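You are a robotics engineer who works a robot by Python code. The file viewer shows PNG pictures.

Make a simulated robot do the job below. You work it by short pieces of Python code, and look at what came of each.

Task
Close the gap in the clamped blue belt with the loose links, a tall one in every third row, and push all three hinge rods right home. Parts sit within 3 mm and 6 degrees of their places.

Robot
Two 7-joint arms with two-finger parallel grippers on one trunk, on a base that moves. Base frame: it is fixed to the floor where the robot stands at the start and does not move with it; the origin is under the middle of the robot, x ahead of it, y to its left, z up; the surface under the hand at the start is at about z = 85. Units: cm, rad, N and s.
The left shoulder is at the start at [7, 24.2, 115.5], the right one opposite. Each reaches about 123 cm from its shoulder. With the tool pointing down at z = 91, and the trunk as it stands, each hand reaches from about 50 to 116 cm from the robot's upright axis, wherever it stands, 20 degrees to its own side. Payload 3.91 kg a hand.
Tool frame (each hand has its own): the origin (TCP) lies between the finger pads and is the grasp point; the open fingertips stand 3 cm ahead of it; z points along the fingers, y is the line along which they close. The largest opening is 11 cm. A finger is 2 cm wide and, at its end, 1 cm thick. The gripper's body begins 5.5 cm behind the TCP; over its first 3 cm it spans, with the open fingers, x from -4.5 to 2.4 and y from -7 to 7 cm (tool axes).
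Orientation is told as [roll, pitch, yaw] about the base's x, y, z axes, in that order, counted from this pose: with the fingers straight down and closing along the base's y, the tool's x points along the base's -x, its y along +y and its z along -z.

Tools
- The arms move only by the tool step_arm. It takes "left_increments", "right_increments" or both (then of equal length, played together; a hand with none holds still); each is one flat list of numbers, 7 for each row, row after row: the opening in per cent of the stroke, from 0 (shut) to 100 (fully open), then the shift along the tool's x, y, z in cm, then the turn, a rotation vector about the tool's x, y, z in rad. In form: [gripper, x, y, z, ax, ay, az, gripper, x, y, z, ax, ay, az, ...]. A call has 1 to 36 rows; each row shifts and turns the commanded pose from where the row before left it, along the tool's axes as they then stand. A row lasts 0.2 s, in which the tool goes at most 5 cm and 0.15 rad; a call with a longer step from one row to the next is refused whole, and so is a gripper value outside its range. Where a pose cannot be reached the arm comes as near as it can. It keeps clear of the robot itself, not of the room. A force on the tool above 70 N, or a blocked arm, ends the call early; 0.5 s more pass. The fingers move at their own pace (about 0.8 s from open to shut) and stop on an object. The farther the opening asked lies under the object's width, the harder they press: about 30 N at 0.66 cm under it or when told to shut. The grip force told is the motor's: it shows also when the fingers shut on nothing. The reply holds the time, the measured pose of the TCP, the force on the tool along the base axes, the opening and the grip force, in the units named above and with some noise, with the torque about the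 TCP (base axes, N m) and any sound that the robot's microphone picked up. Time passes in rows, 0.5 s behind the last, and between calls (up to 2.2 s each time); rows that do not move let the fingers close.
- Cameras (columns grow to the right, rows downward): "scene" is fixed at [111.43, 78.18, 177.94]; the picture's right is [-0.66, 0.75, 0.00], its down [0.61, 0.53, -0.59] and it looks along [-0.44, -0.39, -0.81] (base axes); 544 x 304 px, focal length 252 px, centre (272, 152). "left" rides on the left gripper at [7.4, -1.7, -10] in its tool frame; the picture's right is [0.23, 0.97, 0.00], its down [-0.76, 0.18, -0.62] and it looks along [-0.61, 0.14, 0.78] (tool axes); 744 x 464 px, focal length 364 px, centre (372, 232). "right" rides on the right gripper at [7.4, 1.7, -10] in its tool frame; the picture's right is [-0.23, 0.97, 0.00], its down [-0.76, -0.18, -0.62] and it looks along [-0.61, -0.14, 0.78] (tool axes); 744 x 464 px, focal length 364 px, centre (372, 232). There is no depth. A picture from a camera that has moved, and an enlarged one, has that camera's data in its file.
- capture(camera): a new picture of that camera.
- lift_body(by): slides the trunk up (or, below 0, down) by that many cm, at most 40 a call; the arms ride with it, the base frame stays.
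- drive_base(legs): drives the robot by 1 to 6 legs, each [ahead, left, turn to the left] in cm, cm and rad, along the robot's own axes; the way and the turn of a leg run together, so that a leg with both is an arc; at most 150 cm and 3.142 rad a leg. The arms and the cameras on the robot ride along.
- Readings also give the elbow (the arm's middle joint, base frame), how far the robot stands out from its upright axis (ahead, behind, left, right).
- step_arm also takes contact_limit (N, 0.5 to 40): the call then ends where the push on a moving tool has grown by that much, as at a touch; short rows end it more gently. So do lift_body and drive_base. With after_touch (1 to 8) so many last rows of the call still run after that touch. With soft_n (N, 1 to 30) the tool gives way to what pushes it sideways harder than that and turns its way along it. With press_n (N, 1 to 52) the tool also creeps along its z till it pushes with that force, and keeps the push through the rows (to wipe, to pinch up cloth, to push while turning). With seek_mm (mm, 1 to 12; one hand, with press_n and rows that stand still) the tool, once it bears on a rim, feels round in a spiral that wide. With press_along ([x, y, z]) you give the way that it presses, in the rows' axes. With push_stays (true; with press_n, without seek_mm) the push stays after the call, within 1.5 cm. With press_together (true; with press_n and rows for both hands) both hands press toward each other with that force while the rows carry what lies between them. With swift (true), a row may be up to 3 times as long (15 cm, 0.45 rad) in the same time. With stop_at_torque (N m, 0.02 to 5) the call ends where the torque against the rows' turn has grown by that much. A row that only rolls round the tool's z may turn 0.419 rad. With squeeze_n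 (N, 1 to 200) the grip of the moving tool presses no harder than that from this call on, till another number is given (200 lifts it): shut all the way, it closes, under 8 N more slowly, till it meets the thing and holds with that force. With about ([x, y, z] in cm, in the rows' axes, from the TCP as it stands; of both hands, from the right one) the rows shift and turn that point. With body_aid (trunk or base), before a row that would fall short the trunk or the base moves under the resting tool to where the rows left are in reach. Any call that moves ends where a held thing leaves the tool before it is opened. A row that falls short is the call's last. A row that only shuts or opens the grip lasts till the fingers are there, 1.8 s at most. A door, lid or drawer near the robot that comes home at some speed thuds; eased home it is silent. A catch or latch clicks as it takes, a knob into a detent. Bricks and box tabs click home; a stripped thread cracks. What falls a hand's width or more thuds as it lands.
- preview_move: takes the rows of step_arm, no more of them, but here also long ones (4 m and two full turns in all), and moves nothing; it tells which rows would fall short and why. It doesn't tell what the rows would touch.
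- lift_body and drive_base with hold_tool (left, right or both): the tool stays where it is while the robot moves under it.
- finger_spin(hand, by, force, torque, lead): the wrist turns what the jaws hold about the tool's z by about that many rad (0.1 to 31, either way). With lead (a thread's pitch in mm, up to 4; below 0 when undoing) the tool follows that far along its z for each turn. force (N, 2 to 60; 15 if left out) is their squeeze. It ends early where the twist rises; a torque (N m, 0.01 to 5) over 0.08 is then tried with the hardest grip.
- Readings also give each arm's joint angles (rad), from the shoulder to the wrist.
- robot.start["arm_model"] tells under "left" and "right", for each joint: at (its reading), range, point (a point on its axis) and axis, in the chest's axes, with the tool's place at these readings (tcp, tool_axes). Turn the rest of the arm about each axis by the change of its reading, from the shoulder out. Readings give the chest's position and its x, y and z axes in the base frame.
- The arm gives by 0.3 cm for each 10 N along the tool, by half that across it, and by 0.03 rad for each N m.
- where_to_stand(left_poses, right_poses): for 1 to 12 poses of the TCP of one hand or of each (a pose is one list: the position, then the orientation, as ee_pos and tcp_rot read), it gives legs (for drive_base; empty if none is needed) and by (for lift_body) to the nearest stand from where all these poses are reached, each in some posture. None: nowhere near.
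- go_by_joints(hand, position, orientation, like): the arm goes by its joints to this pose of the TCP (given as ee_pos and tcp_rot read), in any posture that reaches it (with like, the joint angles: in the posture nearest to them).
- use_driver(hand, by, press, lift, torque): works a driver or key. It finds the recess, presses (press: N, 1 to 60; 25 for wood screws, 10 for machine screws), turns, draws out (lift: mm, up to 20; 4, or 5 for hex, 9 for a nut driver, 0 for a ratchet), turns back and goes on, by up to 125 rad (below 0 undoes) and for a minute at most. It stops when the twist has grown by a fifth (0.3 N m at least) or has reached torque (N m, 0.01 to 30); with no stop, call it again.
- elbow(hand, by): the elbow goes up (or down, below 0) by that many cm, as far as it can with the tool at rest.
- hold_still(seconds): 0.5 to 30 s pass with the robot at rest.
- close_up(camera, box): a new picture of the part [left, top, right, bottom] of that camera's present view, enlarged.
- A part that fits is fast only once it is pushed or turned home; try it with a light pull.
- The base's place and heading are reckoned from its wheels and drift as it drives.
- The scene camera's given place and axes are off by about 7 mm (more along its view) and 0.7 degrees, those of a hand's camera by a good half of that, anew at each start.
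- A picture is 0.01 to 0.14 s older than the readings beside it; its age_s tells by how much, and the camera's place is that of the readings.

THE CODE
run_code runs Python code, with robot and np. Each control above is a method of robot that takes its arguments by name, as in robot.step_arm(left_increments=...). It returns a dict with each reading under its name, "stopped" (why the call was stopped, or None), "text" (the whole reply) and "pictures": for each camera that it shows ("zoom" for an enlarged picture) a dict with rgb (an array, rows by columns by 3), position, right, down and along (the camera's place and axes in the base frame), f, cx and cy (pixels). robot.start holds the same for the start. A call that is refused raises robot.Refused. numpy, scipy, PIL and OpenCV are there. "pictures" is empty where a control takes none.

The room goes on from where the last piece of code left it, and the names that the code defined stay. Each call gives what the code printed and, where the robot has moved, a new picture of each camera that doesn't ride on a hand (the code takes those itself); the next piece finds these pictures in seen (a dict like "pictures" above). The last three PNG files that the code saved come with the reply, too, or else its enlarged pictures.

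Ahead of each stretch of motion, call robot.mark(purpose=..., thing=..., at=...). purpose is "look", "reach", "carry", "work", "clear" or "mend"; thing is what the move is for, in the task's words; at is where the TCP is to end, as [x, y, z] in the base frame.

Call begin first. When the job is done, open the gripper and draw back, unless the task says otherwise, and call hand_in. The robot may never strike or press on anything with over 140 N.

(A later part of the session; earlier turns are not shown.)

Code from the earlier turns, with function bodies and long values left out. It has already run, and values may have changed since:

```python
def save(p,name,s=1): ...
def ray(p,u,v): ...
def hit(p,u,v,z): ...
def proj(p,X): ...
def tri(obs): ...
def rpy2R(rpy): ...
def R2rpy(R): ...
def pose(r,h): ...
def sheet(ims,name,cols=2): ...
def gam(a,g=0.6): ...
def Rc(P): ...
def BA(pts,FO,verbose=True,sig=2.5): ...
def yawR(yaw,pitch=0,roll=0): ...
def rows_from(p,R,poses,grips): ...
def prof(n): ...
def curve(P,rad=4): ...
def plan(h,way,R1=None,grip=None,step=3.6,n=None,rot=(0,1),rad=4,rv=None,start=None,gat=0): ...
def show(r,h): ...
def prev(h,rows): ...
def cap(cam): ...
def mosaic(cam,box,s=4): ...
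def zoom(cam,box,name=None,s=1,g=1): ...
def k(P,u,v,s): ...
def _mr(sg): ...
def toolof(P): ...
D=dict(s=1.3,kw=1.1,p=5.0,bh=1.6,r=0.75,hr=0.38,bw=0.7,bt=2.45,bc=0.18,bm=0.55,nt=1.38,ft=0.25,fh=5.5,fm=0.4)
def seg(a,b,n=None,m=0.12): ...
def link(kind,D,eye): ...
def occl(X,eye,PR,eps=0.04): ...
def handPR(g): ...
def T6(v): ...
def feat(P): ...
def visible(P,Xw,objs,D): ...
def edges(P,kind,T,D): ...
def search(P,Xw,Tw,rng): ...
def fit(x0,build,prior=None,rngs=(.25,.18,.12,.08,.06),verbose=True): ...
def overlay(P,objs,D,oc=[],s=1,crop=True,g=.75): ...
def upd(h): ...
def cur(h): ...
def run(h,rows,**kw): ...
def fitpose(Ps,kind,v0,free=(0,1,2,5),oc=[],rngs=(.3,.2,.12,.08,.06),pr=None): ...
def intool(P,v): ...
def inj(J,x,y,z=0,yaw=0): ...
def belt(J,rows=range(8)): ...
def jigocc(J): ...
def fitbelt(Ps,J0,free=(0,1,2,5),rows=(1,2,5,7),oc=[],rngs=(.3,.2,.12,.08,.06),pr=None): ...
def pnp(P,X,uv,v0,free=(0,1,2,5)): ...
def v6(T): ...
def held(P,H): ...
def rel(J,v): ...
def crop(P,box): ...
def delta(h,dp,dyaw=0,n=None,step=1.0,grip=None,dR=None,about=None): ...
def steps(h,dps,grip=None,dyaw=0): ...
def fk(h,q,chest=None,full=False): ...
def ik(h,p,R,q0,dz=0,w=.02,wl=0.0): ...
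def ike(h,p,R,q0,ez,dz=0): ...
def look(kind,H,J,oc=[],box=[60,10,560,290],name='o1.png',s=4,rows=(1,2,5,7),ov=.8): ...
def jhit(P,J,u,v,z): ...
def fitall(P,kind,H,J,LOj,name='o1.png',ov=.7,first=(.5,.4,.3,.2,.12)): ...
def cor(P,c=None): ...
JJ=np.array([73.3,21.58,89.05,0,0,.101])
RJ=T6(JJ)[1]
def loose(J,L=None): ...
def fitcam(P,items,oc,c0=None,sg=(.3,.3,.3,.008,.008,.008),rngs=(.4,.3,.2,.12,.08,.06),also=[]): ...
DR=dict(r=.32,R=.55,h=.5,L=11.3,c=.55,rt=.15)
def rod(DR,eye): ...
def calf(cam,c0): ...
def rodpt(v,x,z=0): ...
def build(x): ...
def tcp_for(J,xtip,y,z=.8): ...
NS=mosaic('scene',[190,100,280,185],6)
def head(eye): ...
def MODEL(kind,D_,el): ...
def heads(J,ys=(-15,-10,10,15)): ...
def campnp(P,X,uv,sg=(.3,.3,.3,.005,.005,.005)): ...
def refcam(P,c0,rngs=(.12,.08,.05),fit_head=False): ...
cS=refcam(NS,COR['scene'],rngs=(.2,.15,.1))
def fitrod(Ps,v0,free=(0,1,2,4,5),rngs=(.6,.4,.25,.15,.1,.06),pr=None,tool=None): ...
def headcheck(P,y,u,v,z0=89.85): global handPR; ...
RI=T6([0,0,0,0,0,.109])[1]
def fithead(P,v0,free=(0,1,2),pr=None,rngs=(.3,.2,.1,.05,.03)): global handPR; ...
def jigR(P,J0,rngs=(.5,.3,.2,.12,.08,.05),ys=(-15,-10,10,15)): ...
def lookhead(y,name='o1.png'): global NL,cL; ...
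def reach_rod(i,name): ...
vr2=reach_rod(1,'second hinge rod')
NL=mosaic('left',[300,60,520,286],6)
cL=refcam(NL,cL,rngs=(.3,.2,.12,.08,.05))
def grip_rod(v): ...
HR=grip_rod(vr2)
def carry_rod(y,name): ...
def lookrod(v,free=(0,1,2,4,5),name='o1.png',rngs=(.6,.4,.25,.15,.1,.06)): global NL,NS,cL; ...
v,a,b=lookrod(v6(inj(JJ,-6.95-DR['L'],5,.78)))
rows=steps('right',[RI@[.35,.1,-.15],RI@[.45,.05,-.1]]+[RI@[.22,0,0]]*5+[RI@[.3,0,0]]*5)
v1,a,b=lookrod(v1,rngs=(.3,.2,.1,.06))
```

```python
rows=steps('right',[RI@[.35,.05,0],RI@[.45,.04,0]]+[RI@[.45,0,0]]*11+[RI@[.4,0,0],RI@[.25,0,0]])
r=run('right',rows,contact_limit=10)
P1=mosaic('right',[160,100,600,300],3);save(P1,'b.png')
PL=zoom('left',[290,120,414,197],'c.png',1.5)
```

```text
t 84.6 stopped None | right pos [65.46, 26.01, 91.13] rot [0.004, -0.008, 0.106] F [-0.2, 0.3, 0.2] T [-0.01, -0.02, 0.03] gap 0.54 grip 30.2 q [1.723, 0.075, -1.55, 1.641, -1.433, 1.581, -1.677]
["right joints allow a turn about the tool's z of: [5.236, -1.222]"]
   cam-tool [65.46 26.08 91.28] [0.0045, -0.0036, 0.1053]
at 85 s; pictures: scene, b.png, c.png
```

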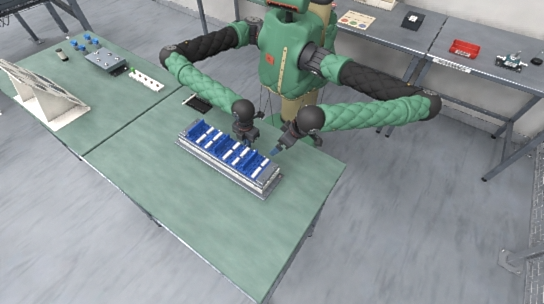

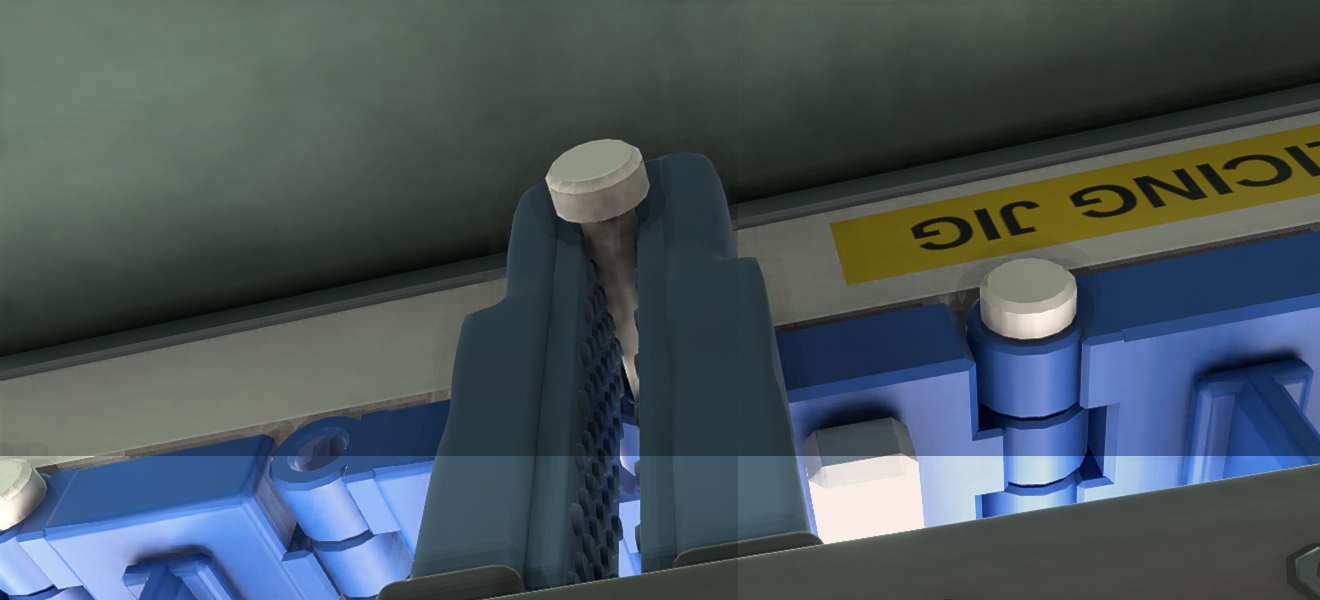

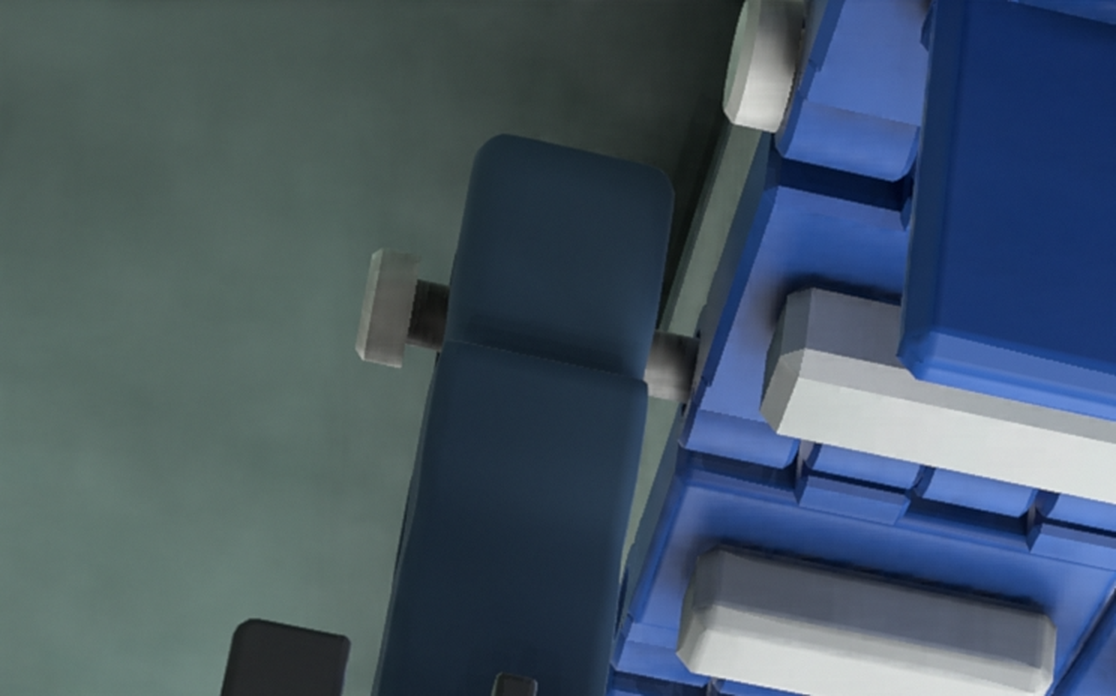

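```python
def push_home(extra=0):
    r=run('right',steps('right',[[0,0,0],RI@[-1.6,0,0],RI@[-1.65,0,0],[0,0,0]],grip=[20,20,20,0]))
    if r['stopped'] or r['right_finger_gap']>.2: print('check!');return r
    return run('right',steps('right',[RI@[.4,0,0]]+[RI@[.5,0,0]]*4+[RI@[.4,0,0],RI@[.25,0,0]]+[RI@[.14,0,0]]*(7+extra)),contact_limit=8)
r=push_home()
PL=zoom('left',[290,120,414,197],'c.png',1.5)
```

```text
t 86.3 stopped None | right pos [62.14, 25.54, 91.18] rot [0.004, -0.008, 0.106] F [1.0, 1.1, -0.7] T [0.03, 0.01, -0.02] gap 0.01 grip 21.3 q [1.724, 0.086, -1.545, 1.716, -1.429, 1.58, -1.613]
["right joints allow a turn about the tool's z of: [5.061, -1.396]"]
   cam-tool [62.12 25.66 91.37] [0.0011, -0.0028, 0.1055]
t 89.4 stopped stopped in row 13 (right hand): the force on the tool changed by as much as was asked; the commanded pose now lies on the row's line, as far along as the tool got | right pos [65.54, 25.82, 91.15] rot [0.001, -0.003, 0.105] F [-2.0, -0.6, -0.1] T [-0.02, 0.04, 0.0] gap 0.01 grip 21.1 q [1.717, 0.077, -1.548, 1.639, -1.435, 1.587, -1.681]
["right joints allow a turn about the tool's z of: [5.236, -1.222]", "stopped in row 13 (right hand): the force on the tool changed by as much as was asked; the commanded pose now lies on the row's line, as far along as the tool got"]
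   cam-tool [65.44 25.87 91.35] [0.003, -0.0004, 0.1052]
at 89 s; pictures: scene, c.png
```

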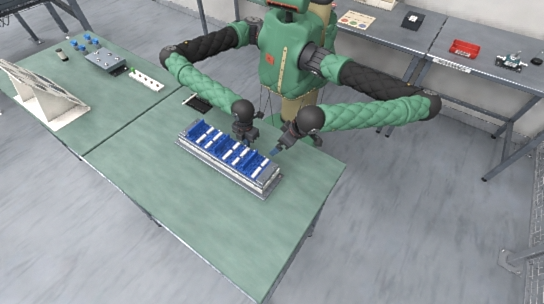

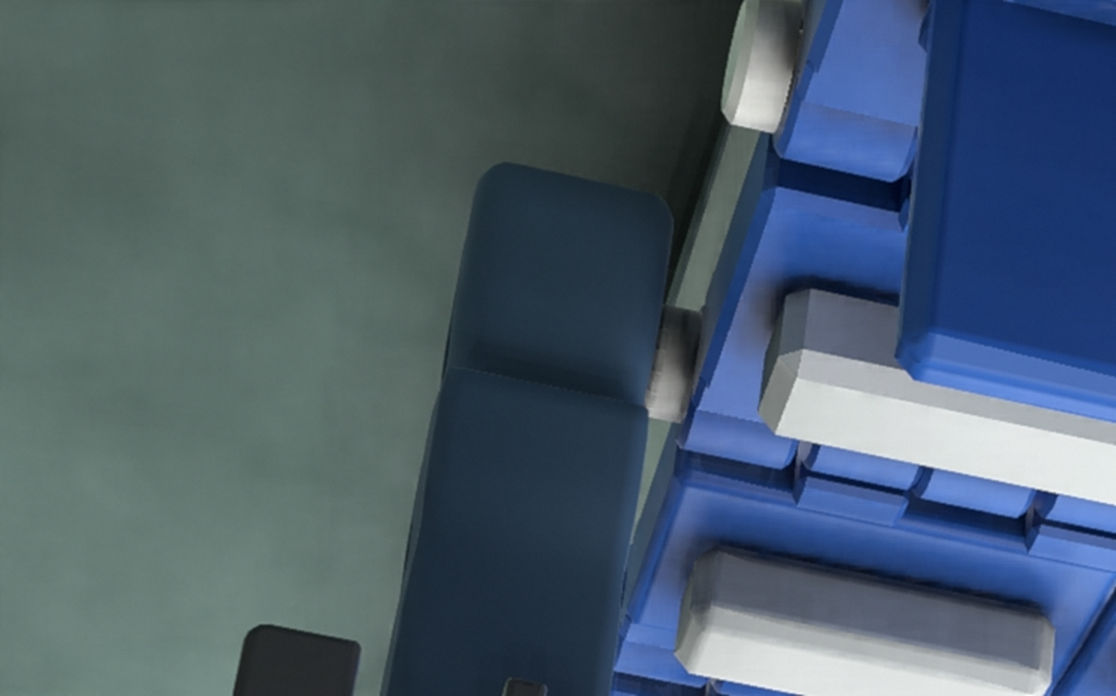

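```python
vr3=reach_rod(2,'third hinge rod')
NL=mosaic('left',[300,60,520,286],6);cL=refcam(NL,cL,rngs=(.3,.2,.12,.08,.05));save(NL,'a.png')
for y in (-5,5):
    v=fithead(NL,v6(inj(JJ,-5.6,y,.75)),free=(0,2));o=rel(JJ,v)
```

```text
19 rows: every row is in reach
t 93.7 stopped None | right pos [56.84, -20.15, 91.83] rot [0.003, -0.01, 0.097] F [0.1, -0.8, 0.0] T [-0.01, 0.01, 0.02] gap 2.82 grip 0.1 q [1.707, 0.988, -1.497, 2.286, -1.405, 1.653, -1.93]
["right joints allow a turn about the tool's z of: [4.887, -1.047]"]
   cam-tool [ 56.74 -19.96  92.  ] [0.0028, -0.0041, 0.098]
n/median err [(107, 0.003)]
rod [55.488, -20.244, 87.4, 0.0, 0.0, 0.103] sd [0.006, 0.004, 0.001]
  in tool [1.293, -0.171, 4.591] rot [-0.0028, 0.0041, 0.0051]
cam [0.3478, -0.3073, 1.6267, -0.0009, -0.0039, 0.0018]
n/median err [(22, 0.003)]
head [68.239, 16.041, 89.75, 0.0, 0.0, 0.101] sd [0.007, 0.007]
  in jig [-5.594, -5.001, 0.7, 0.0, 0.0, 0.0]
n/median err [(22, 0.005)]
head [67.165, 25.99, 89.745, 0.0, 0.0, 0.101] sd [0.007, 0.009]
  in jig [-5.659, 5.006, 0.695, 0.0, 0.0, 0.0]
at 94 s; pictures: scene, o1.png, a.png
```

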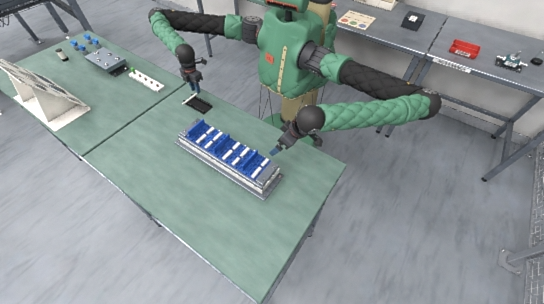

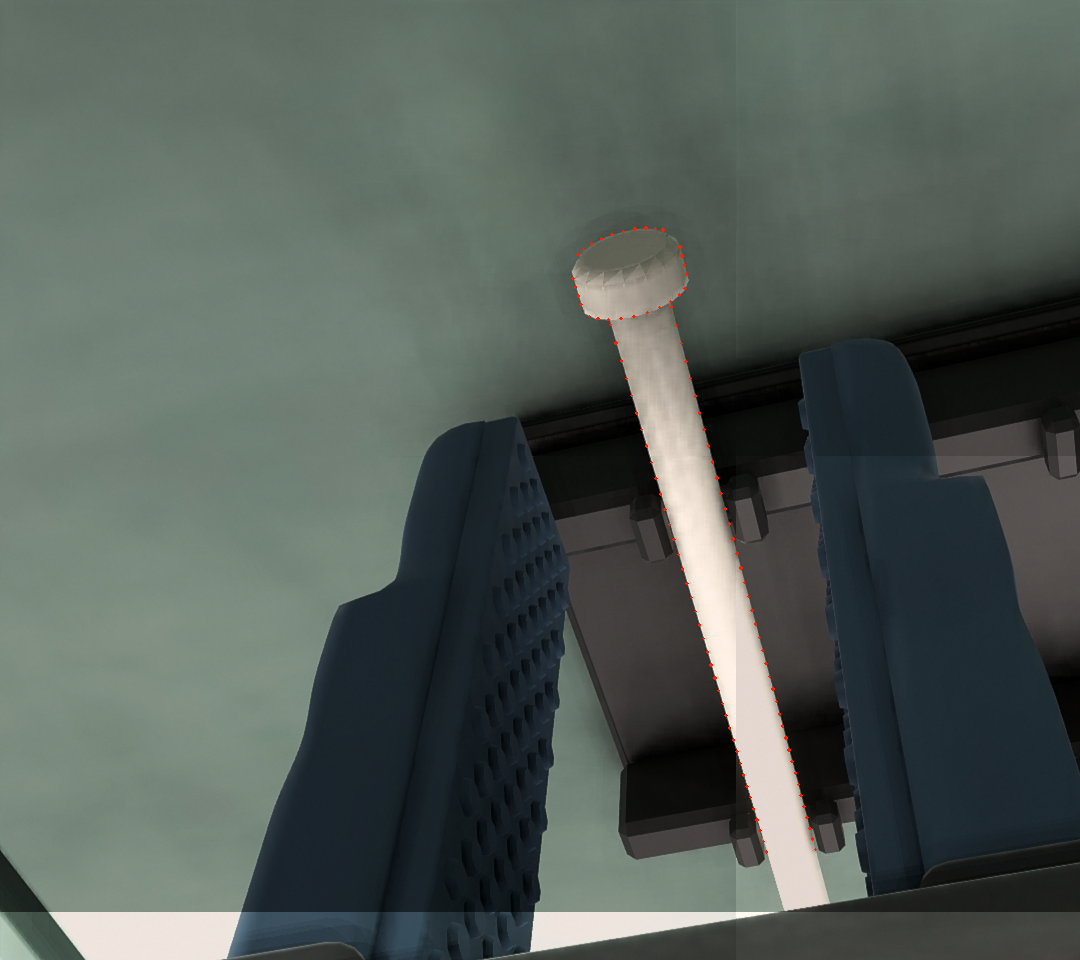

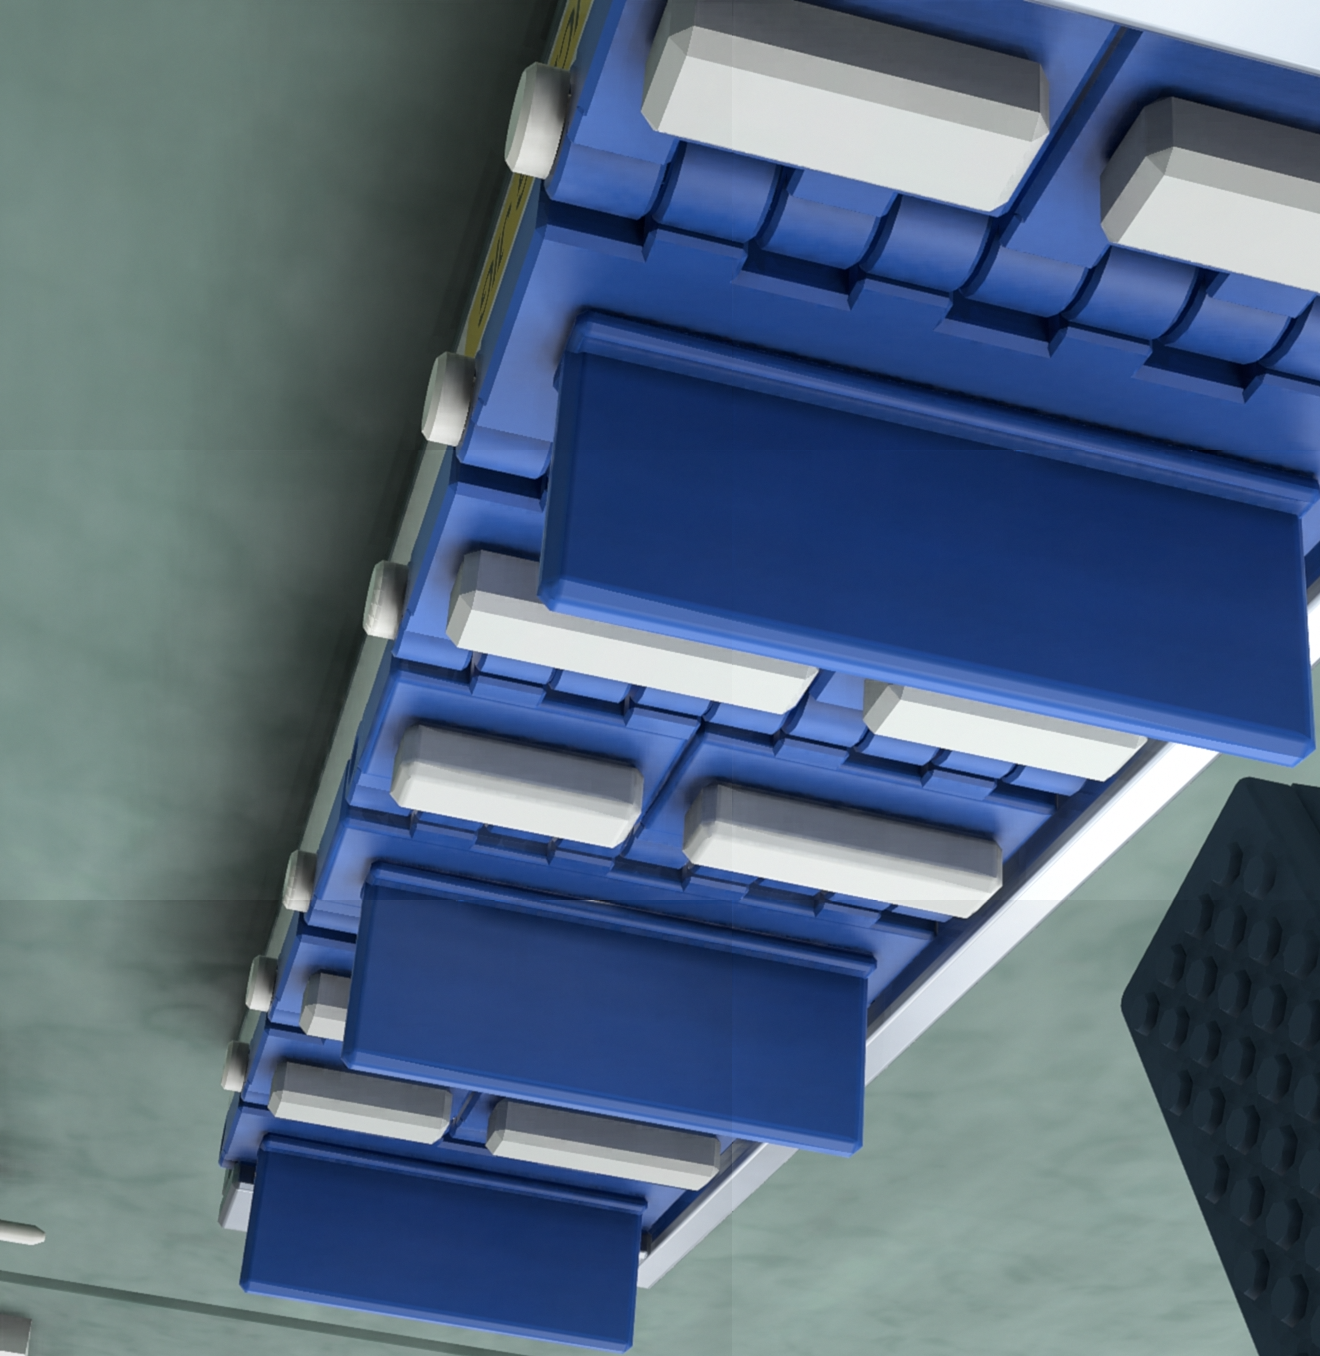

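```python
HR=grip_rod(vr3)
```

```text
t 95.5 stopped None | right pos [57.12, -20.2, 88.75] rot [-0.002, -0.009, 0.096] F [0.6, 0.0, 0.7] T [-0.01, -0.01, -0.02] gap 0.54 grip 29.9 q [1.663, 0.991, -1.518, 2.295, -1.464, 1.63, -1.929]
["right joints allow a turn about the tool's z of: [4.887, -1.047]"]
   cam-tool [ 56.9  -20.18  89.02] [-0.0038, -0.0092, 0.097]
n/median err [(28, 0.003)]
rod [55.584, -20.331, 87.4, 0.0, 0.0, 0.103] sd [0.006, 0.007]
  in tool [1.336, -0.017, 1.612] rot [0.0038, 0.0091, 0.0061]
at 96 s; pictures: scene, o1.png
```

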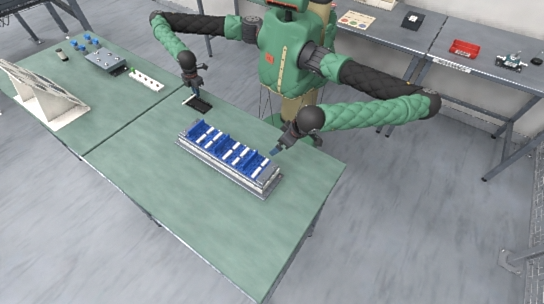

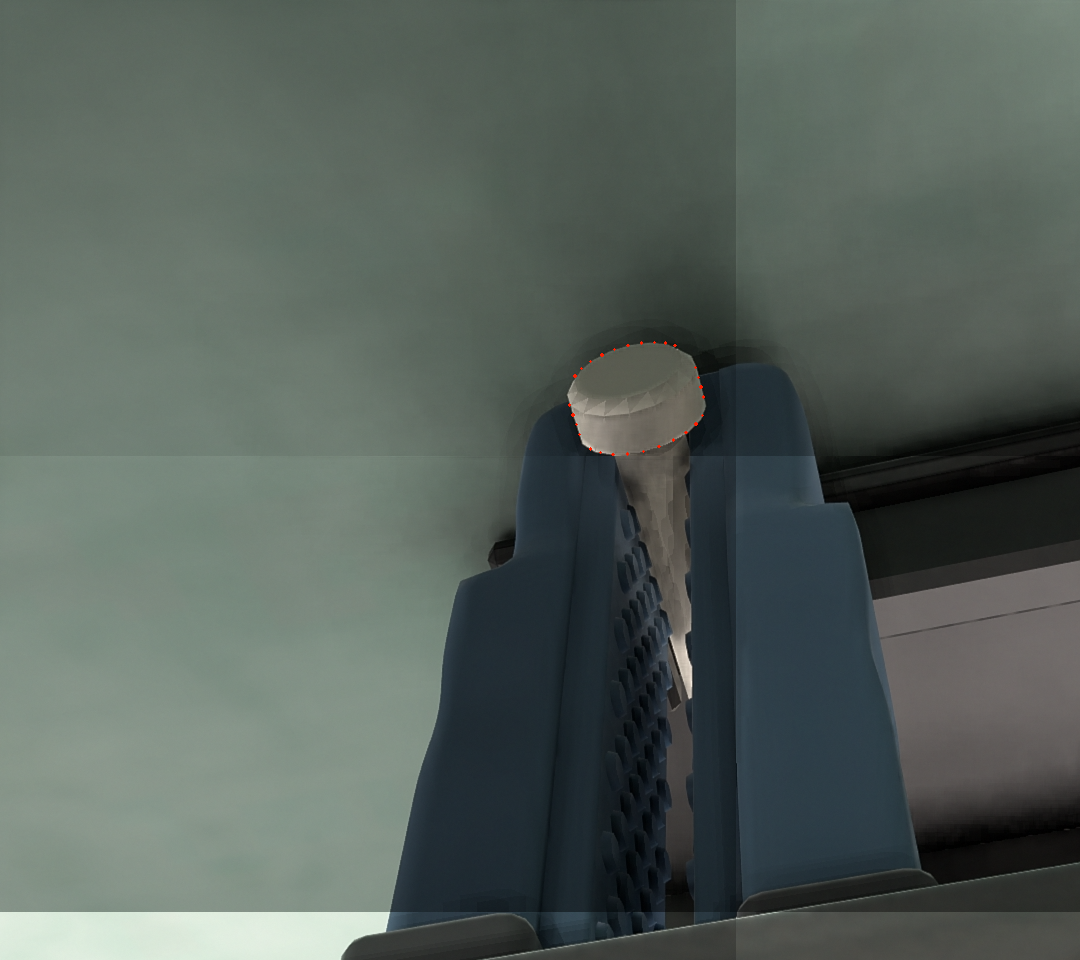

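```python
carry_rod(0.1,'third hinge rod')
v,a,b=lookrod(v6(inj(JJ,-6.9-DR['L'],.1,.85)))
```

```text
[56.02 19.85 91.39]
17 rows: every row is in reach
t 99.3 stopped None | right pos [56.11, 19.88, 91.26] rot [0.004, -0.01, 0.103] F [0.1, -1.2, 0.5] T [0.02, 0.0, 0.01] gap 0.54 grip 30.3 q [1.723, 0.185, -1.529, 1.929, -1.424, 1.578, -1.497]
["right joints allow a turn about the tool's z of: [5.236, -1.396]"]
   cam-tool [56.12 19.97 91.4 ] [0.0033, -0.008, 0.1048]
cam [0.3364, -0.278, 1.6198, -0.0003, -0.0038, 0.0022]
n/median err [(91, 0.009), (92, 0.023)]
rod [54.96, 19.892, 89.884, 0.0, -0.001, 0.102] sd [0.01, 0.033, 0.024, 0.003, 0.004]
   head [-18.417, 0.17, 0.834] tip [-6.967, 0.182, 0.843]
at 99 s; pictures: scene, o1.png
```

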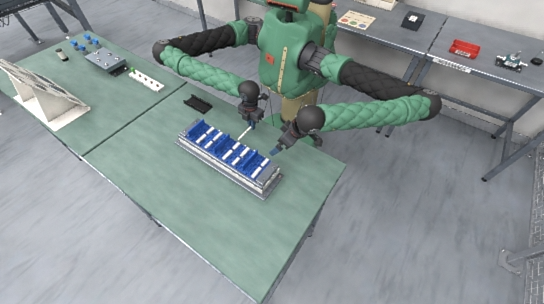

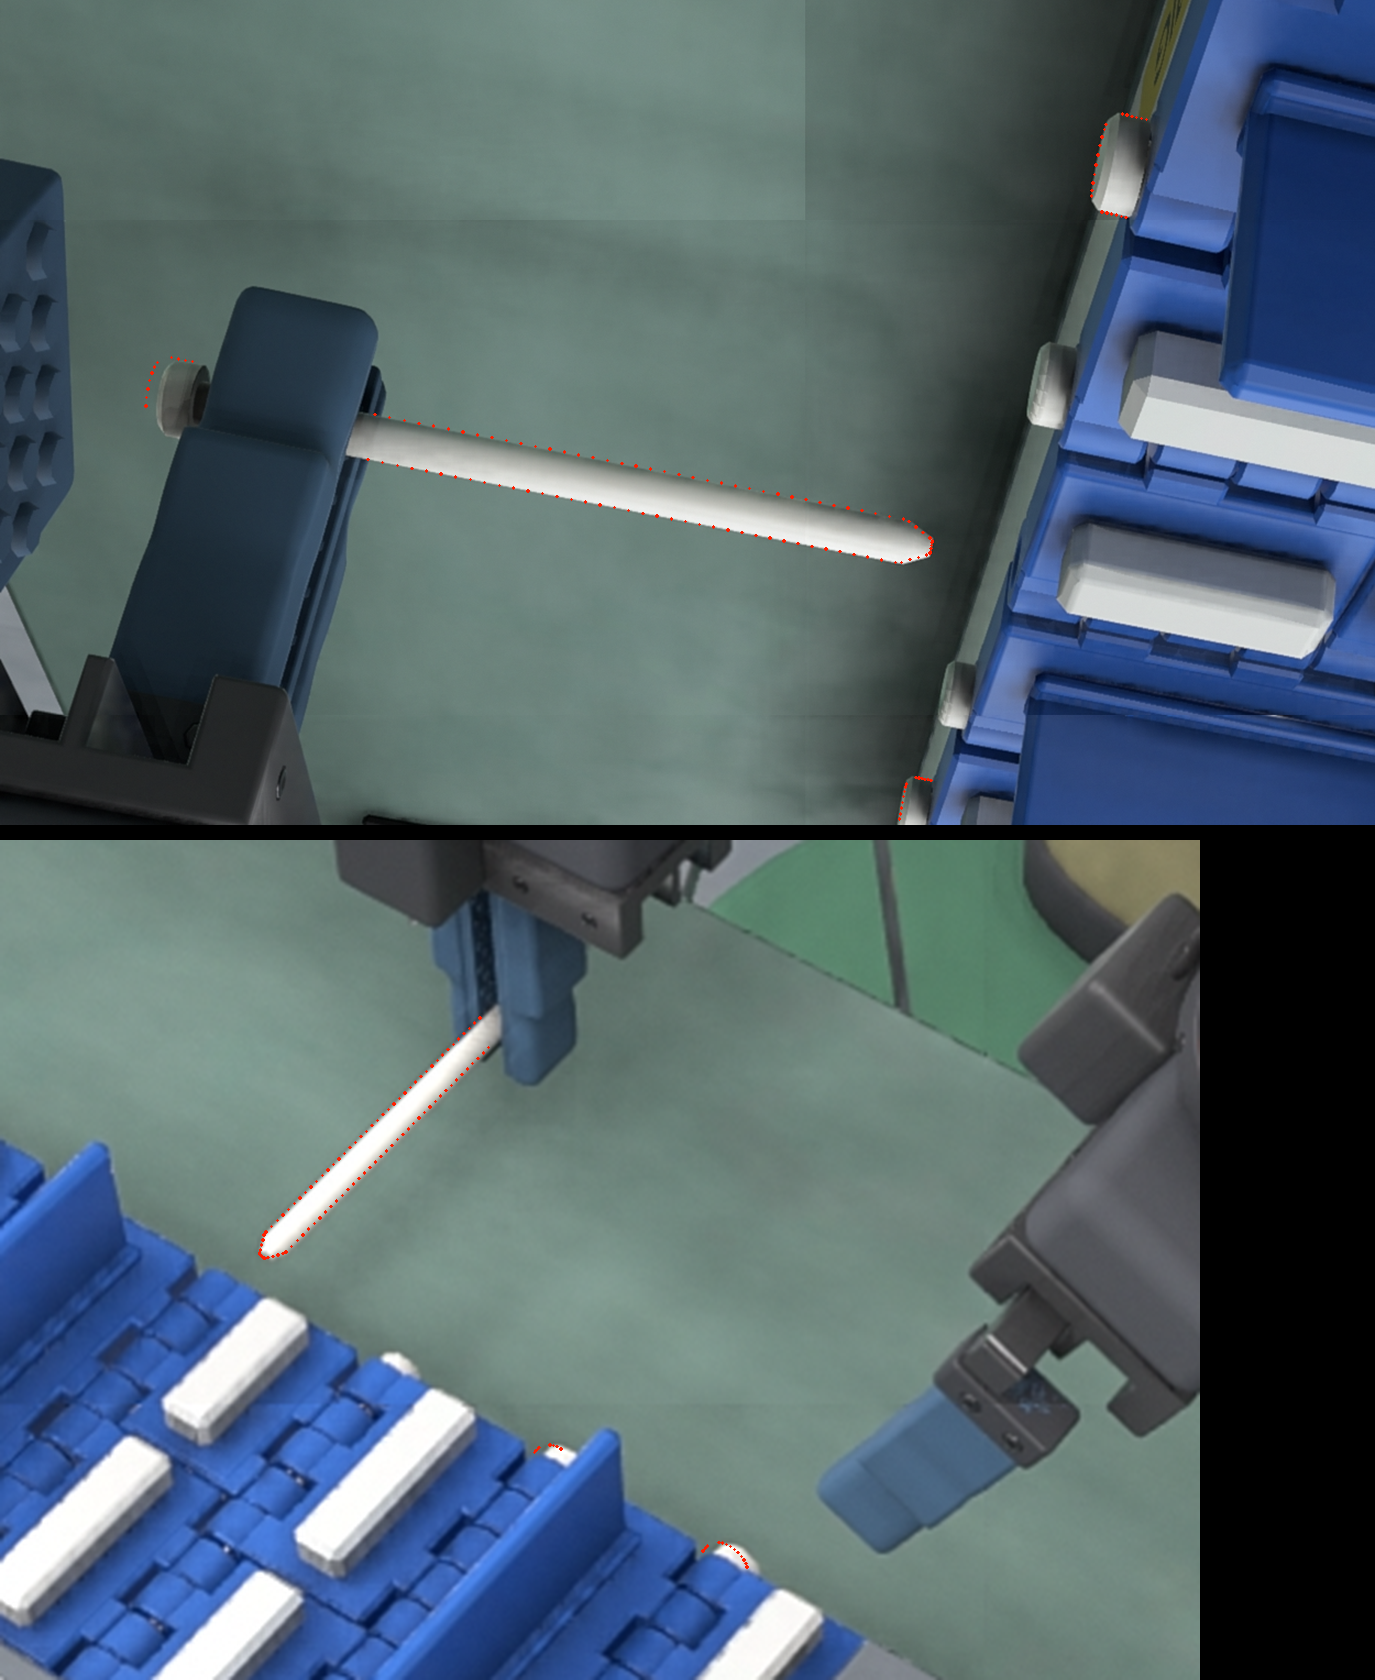

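```python
robot.mark(purpose='work',thing='third hinge rod',at=[float(a_) for a_ in cur('right')[0]+RI@[10,0,0]])
rows=steps('right',[RI@[.4,0,-.03],RI@[.45,0,0]]+[RI@[.22,0,0]]*5+[RI@[.35,.01,0]]*4+[RI@[.45,.003,0]]*13+[RI@[.35,0,0],RI@[.2,0,0]])
r=run('right',rows,contact_limit=8)
P1=mosaic('right',[160,100,600,300],3);save(P1,'b.png')
PL=zoom('left',[290,140,414,217],'c.png',1.5)
```

```text
t 104.8 stopped None | right pos [65.64, 20.94, 91.34] rot [0.004, -0.008, 0.103] F [-0.6, 0.1, -0.2] T [-0.03, 0.05, 0.02] gap 0.54 grip 30.7 q [1.707, 0.166, -1.536, 1.723, -1.445, 1.599, -1.682]
["right joints allow a turn about the tool's z of: [5.236, -1.222]"]
   cam-tool [65.62 21.1  91.6 ] [0.0032, -0.0073, 0.1035]
at 105 s; pictures: scene, b.png, c.png
```

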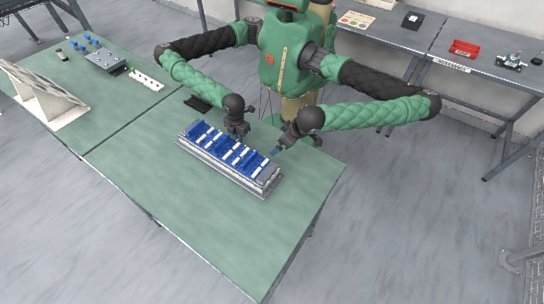

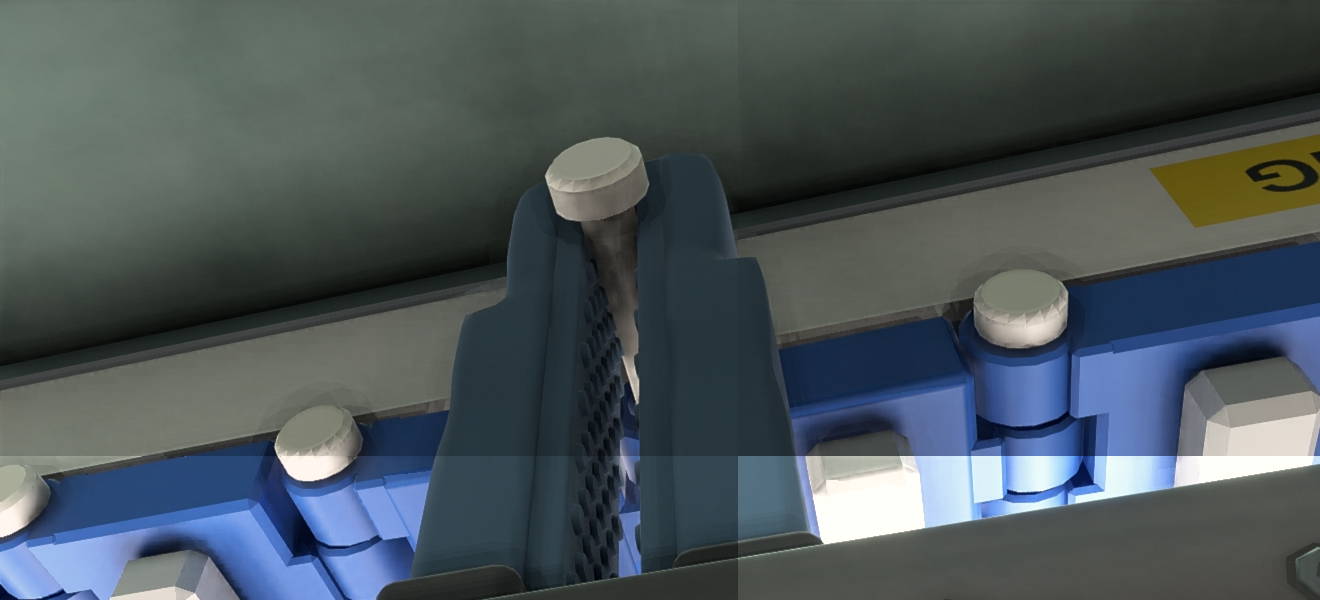

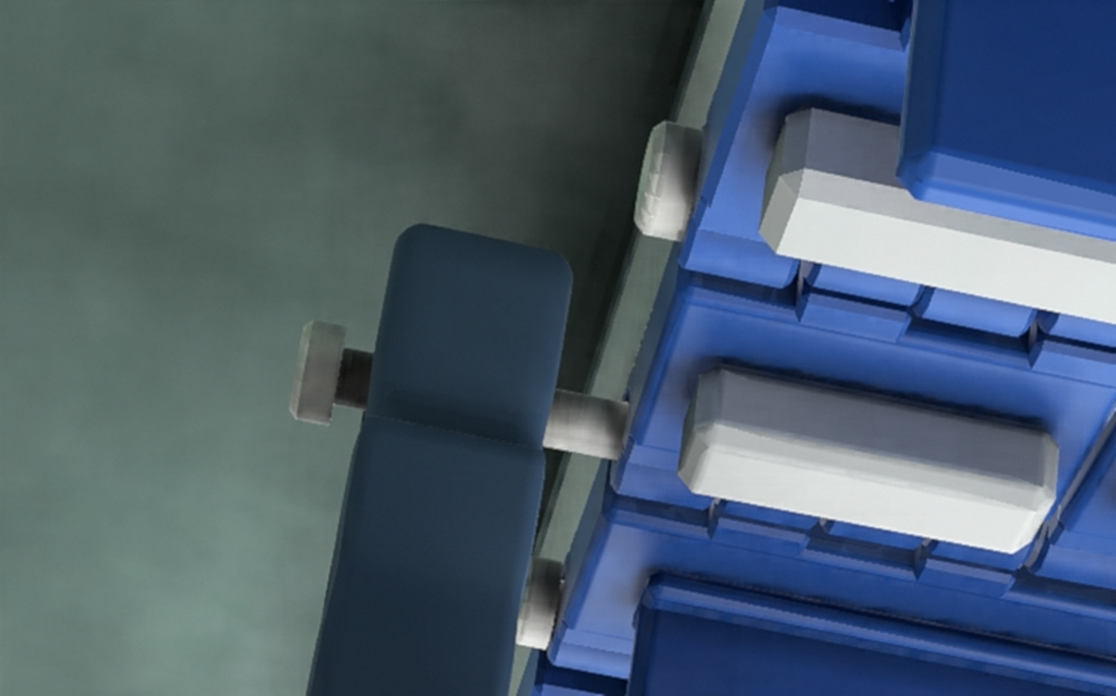

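```python
r=run('right',steps('right',[[0,0,0],RI@[-1.6,0,0],RI@[-1.65,0,0],[0,0,0]],grip=[20,20,20,0]))
if not r['stopped'] and r['right_finger_gap']<.2:
    r=run('right',steps('right',[RI@[.4,0,0]]+[RI@[.5,0,0]]*5+[RI@[.35,0,0],RI@[.25,0,0]]+[RI@[.14,0,0]]*8),contact_limit=8)
PL=zoom('left',[290,140,414,217],'c.png',1.5)
P1=mosaic('right',[160,100,600,300],3);save(P1,'b.png')
```

```text
t 106.7 stopped None | right pos [62.41, 20.37, 91.37] rot [0.002, -0.008, 0.103] F [-0.4, 0.1, -0.2] T [0.0, -0.02, 0.01] gap 0.0 grip 21.3 q [1.719, 0.178, -1.539, 1.798, -1.433, 1.587, -1.621]
["right joints allow a turn about the tool's z of: [5.236, -1.222]"]
   cam-tool [62.51 20.54 91.5 ] [0.0022, -0.0045, 0.1039]
t 109.8 stopped stopped in row 13 (right hand): the force on the tool changed by as much as was asked; the commanded pose now lies on the row's line, as far along as the tool got | right pos [66.15, 20.94, 91.37] rot [0.003, -0.002, 0.106] F [-2.9, -1.1, 0.5] T [-0.02, 0.05, -0.01] gap 0.0 grip 21.5 q [1.712, 0.164, -1.541, 1.709, -1.438, 1.595, -1.698]
["right joints allow a turn about the tool's z of: [5.236, -1.222]", "stopped in row 13 (right hand): the force on the tool changed by as much as was asked; the commanded pose now lies on the row's line, as far along as the tool got"]
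   cam-tool [66.15 21.14 91.54] [0.0019, -0.0009, 0.1051]
at 110 s; pictures: scene, c.png, b.png
```

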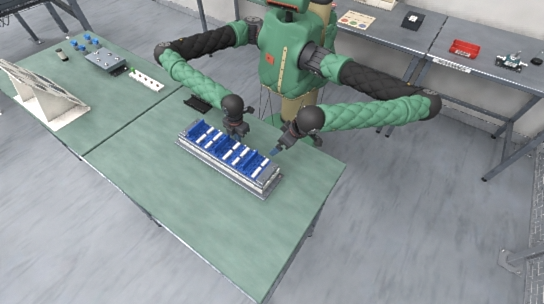

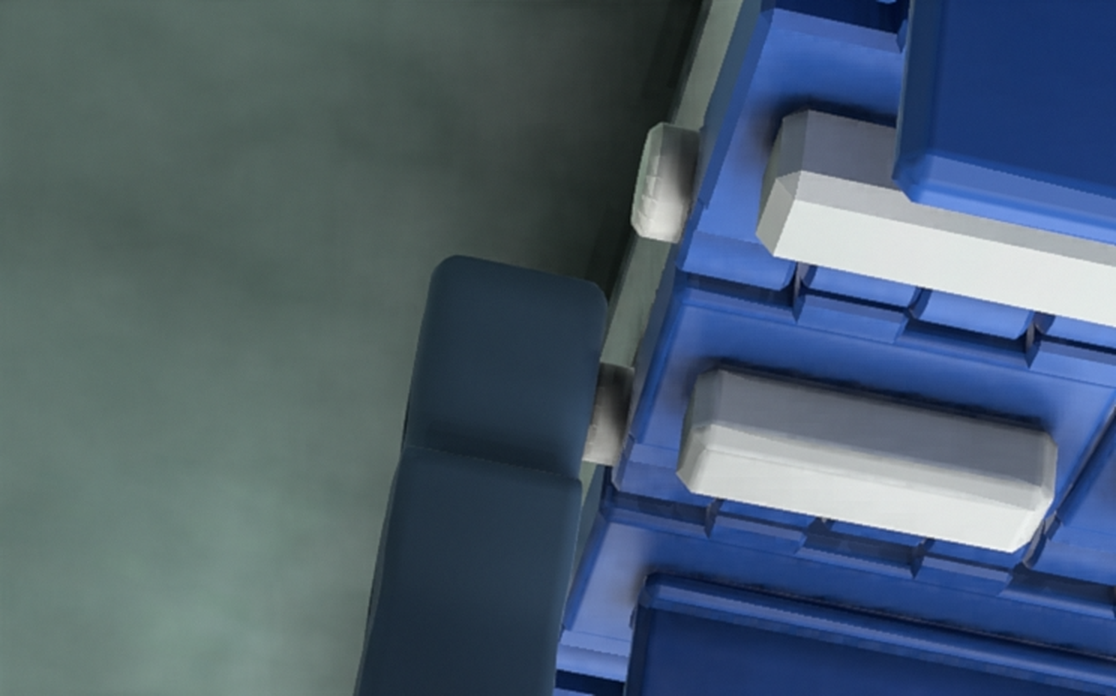

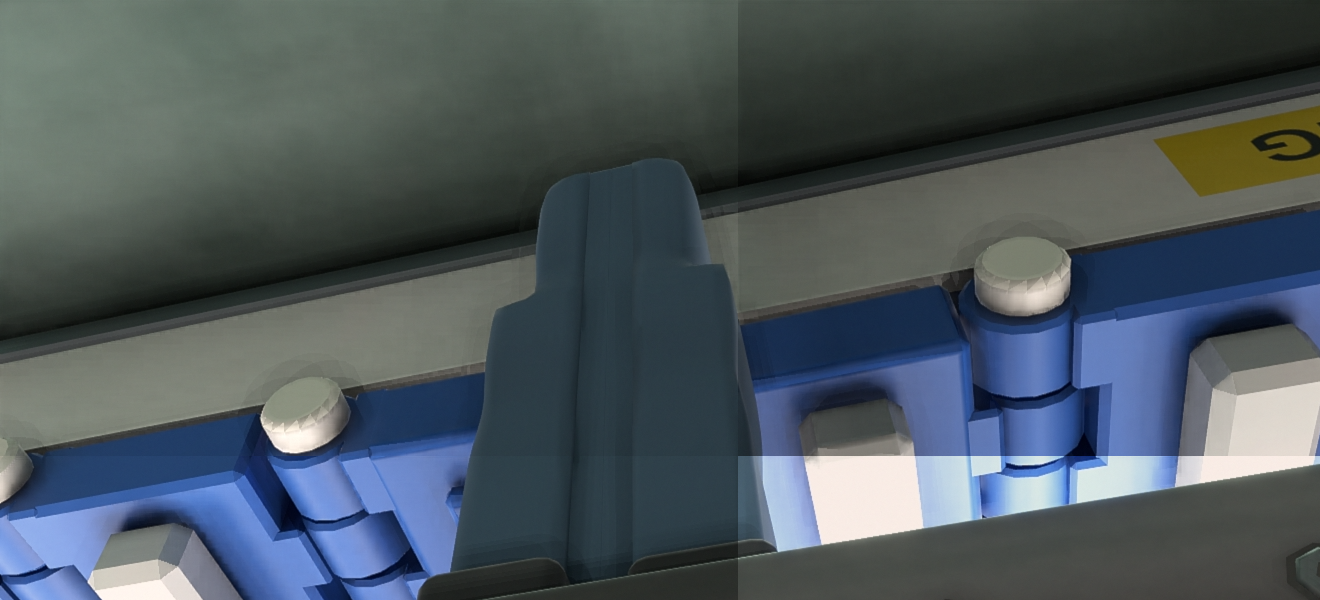

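```python
p,R=cur('right');end=p+RI@[-4,-2,13]
robot.mark(purpose='clear',thing='third hinge rod',at=[float(a_) for a_ in end])
rows=plan('right',[p+RI@[-3.5,0,1],end],grip=100,step=3.2,rad=3,gat=.2)
prev('right',rows);r=run('right',rows)
NL=mosaic('left',[300,60,520,286],6);cL=refcam(NL,cL,rngs=(.3,.2,.12,.08,.05));save(NL,'a.png')
for y in (-15,-10,-5,0,5,10,15):
    v=fithead(NL,v6(inj(JJ,-5.6,y,.75)),free=(0,2));o=rel(JJ,v)
Q1=mosaic('right',[110,100,660,310],3);save(Q1,'b.png')
Q2=mosaic('scene',[170,85,290,200],6);save(Q2,'c.png',2)
```

```text
6 rows: every row is in reach
t 111.5 stopped None | right pos [62.21, 18.43, 104.31] rot [0.005, -0.015, 0.103] F [0.2, 0.7, 0.3] T [0.01, -0.02, 0.03] gap 10.95 grip 0.0 q [1.836, 0.206, -1.424, 1.765, -1.297, 1.702, -1.649]
["right joints allow a turn about the tool's z of: [5.585, -1.396]"]
   cam-tool [ 62.09  18.35 104.57] [0.0055, -0.012, 0.1044]
cam [0.3275, -0.2993, 1.6291, -0.0009, -0.0038, 0.0018]
n/median err [(21, 0.006)]
head [69.267, 6.092, 89.848, 0.0, 0.0, 0.101] sd [0.009, 0.008]
  in jig [-5.574, -15.003, 0.798, 0.0, 0.0, 0.0]
n/median err [(22, 0.003)]
head [68.62, 11.066, 89.843, 0.0, 0.0, 0.101] sd [0.007, 0.008]
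  in jig [-5.716, -9.988, 0.793, 0.0, 0.0, 0.0]
n/median err [(22, 0.002)]
head [68.185, 16.041, 89.745, 0.0, 0.0, 0.101] sd [0.007, 0.007]
  in jig [-5.647, -4.995, 0.695, 0.0, 0.0, 0.0]
n/median err [(22, 0.004)]
head [67.803, 21.015, 89.66, 0.0, 0.0, 0.101] sd [0.007, 0.008]
  in jig [-5.526, -0.007, 0.61, 0.0, 0.0, 0.0]
n/median err [(22, 0.002)]
head [67.159, 25.99, 89.733, 0.0, 0.0, 0.101] sd [0.007, 0.008]
  in jig [-5.665, 5.007, 0.683, 0.0, 0.0, 0.0]
n/median err [(22, 0.003)]
head [66.63, 30.964, 89.833, 0.0, 0.0, 0.101] sd [0.006, 0.008]
  in jig [-5.689, 10.009, 0.783, 0.0, 0.0, 0.0]
n/median err [(22, 0.002)]
head [66.129, 35.939, 89.851, 0.0, 0.0, 0.101] sd [0.006, 0.008]
  in jig [-5.686, 15.009, 0.801, 0.0, 0.0, 0.0]
at 111 s; pictures: scene, a.png, b.png, c.png
```

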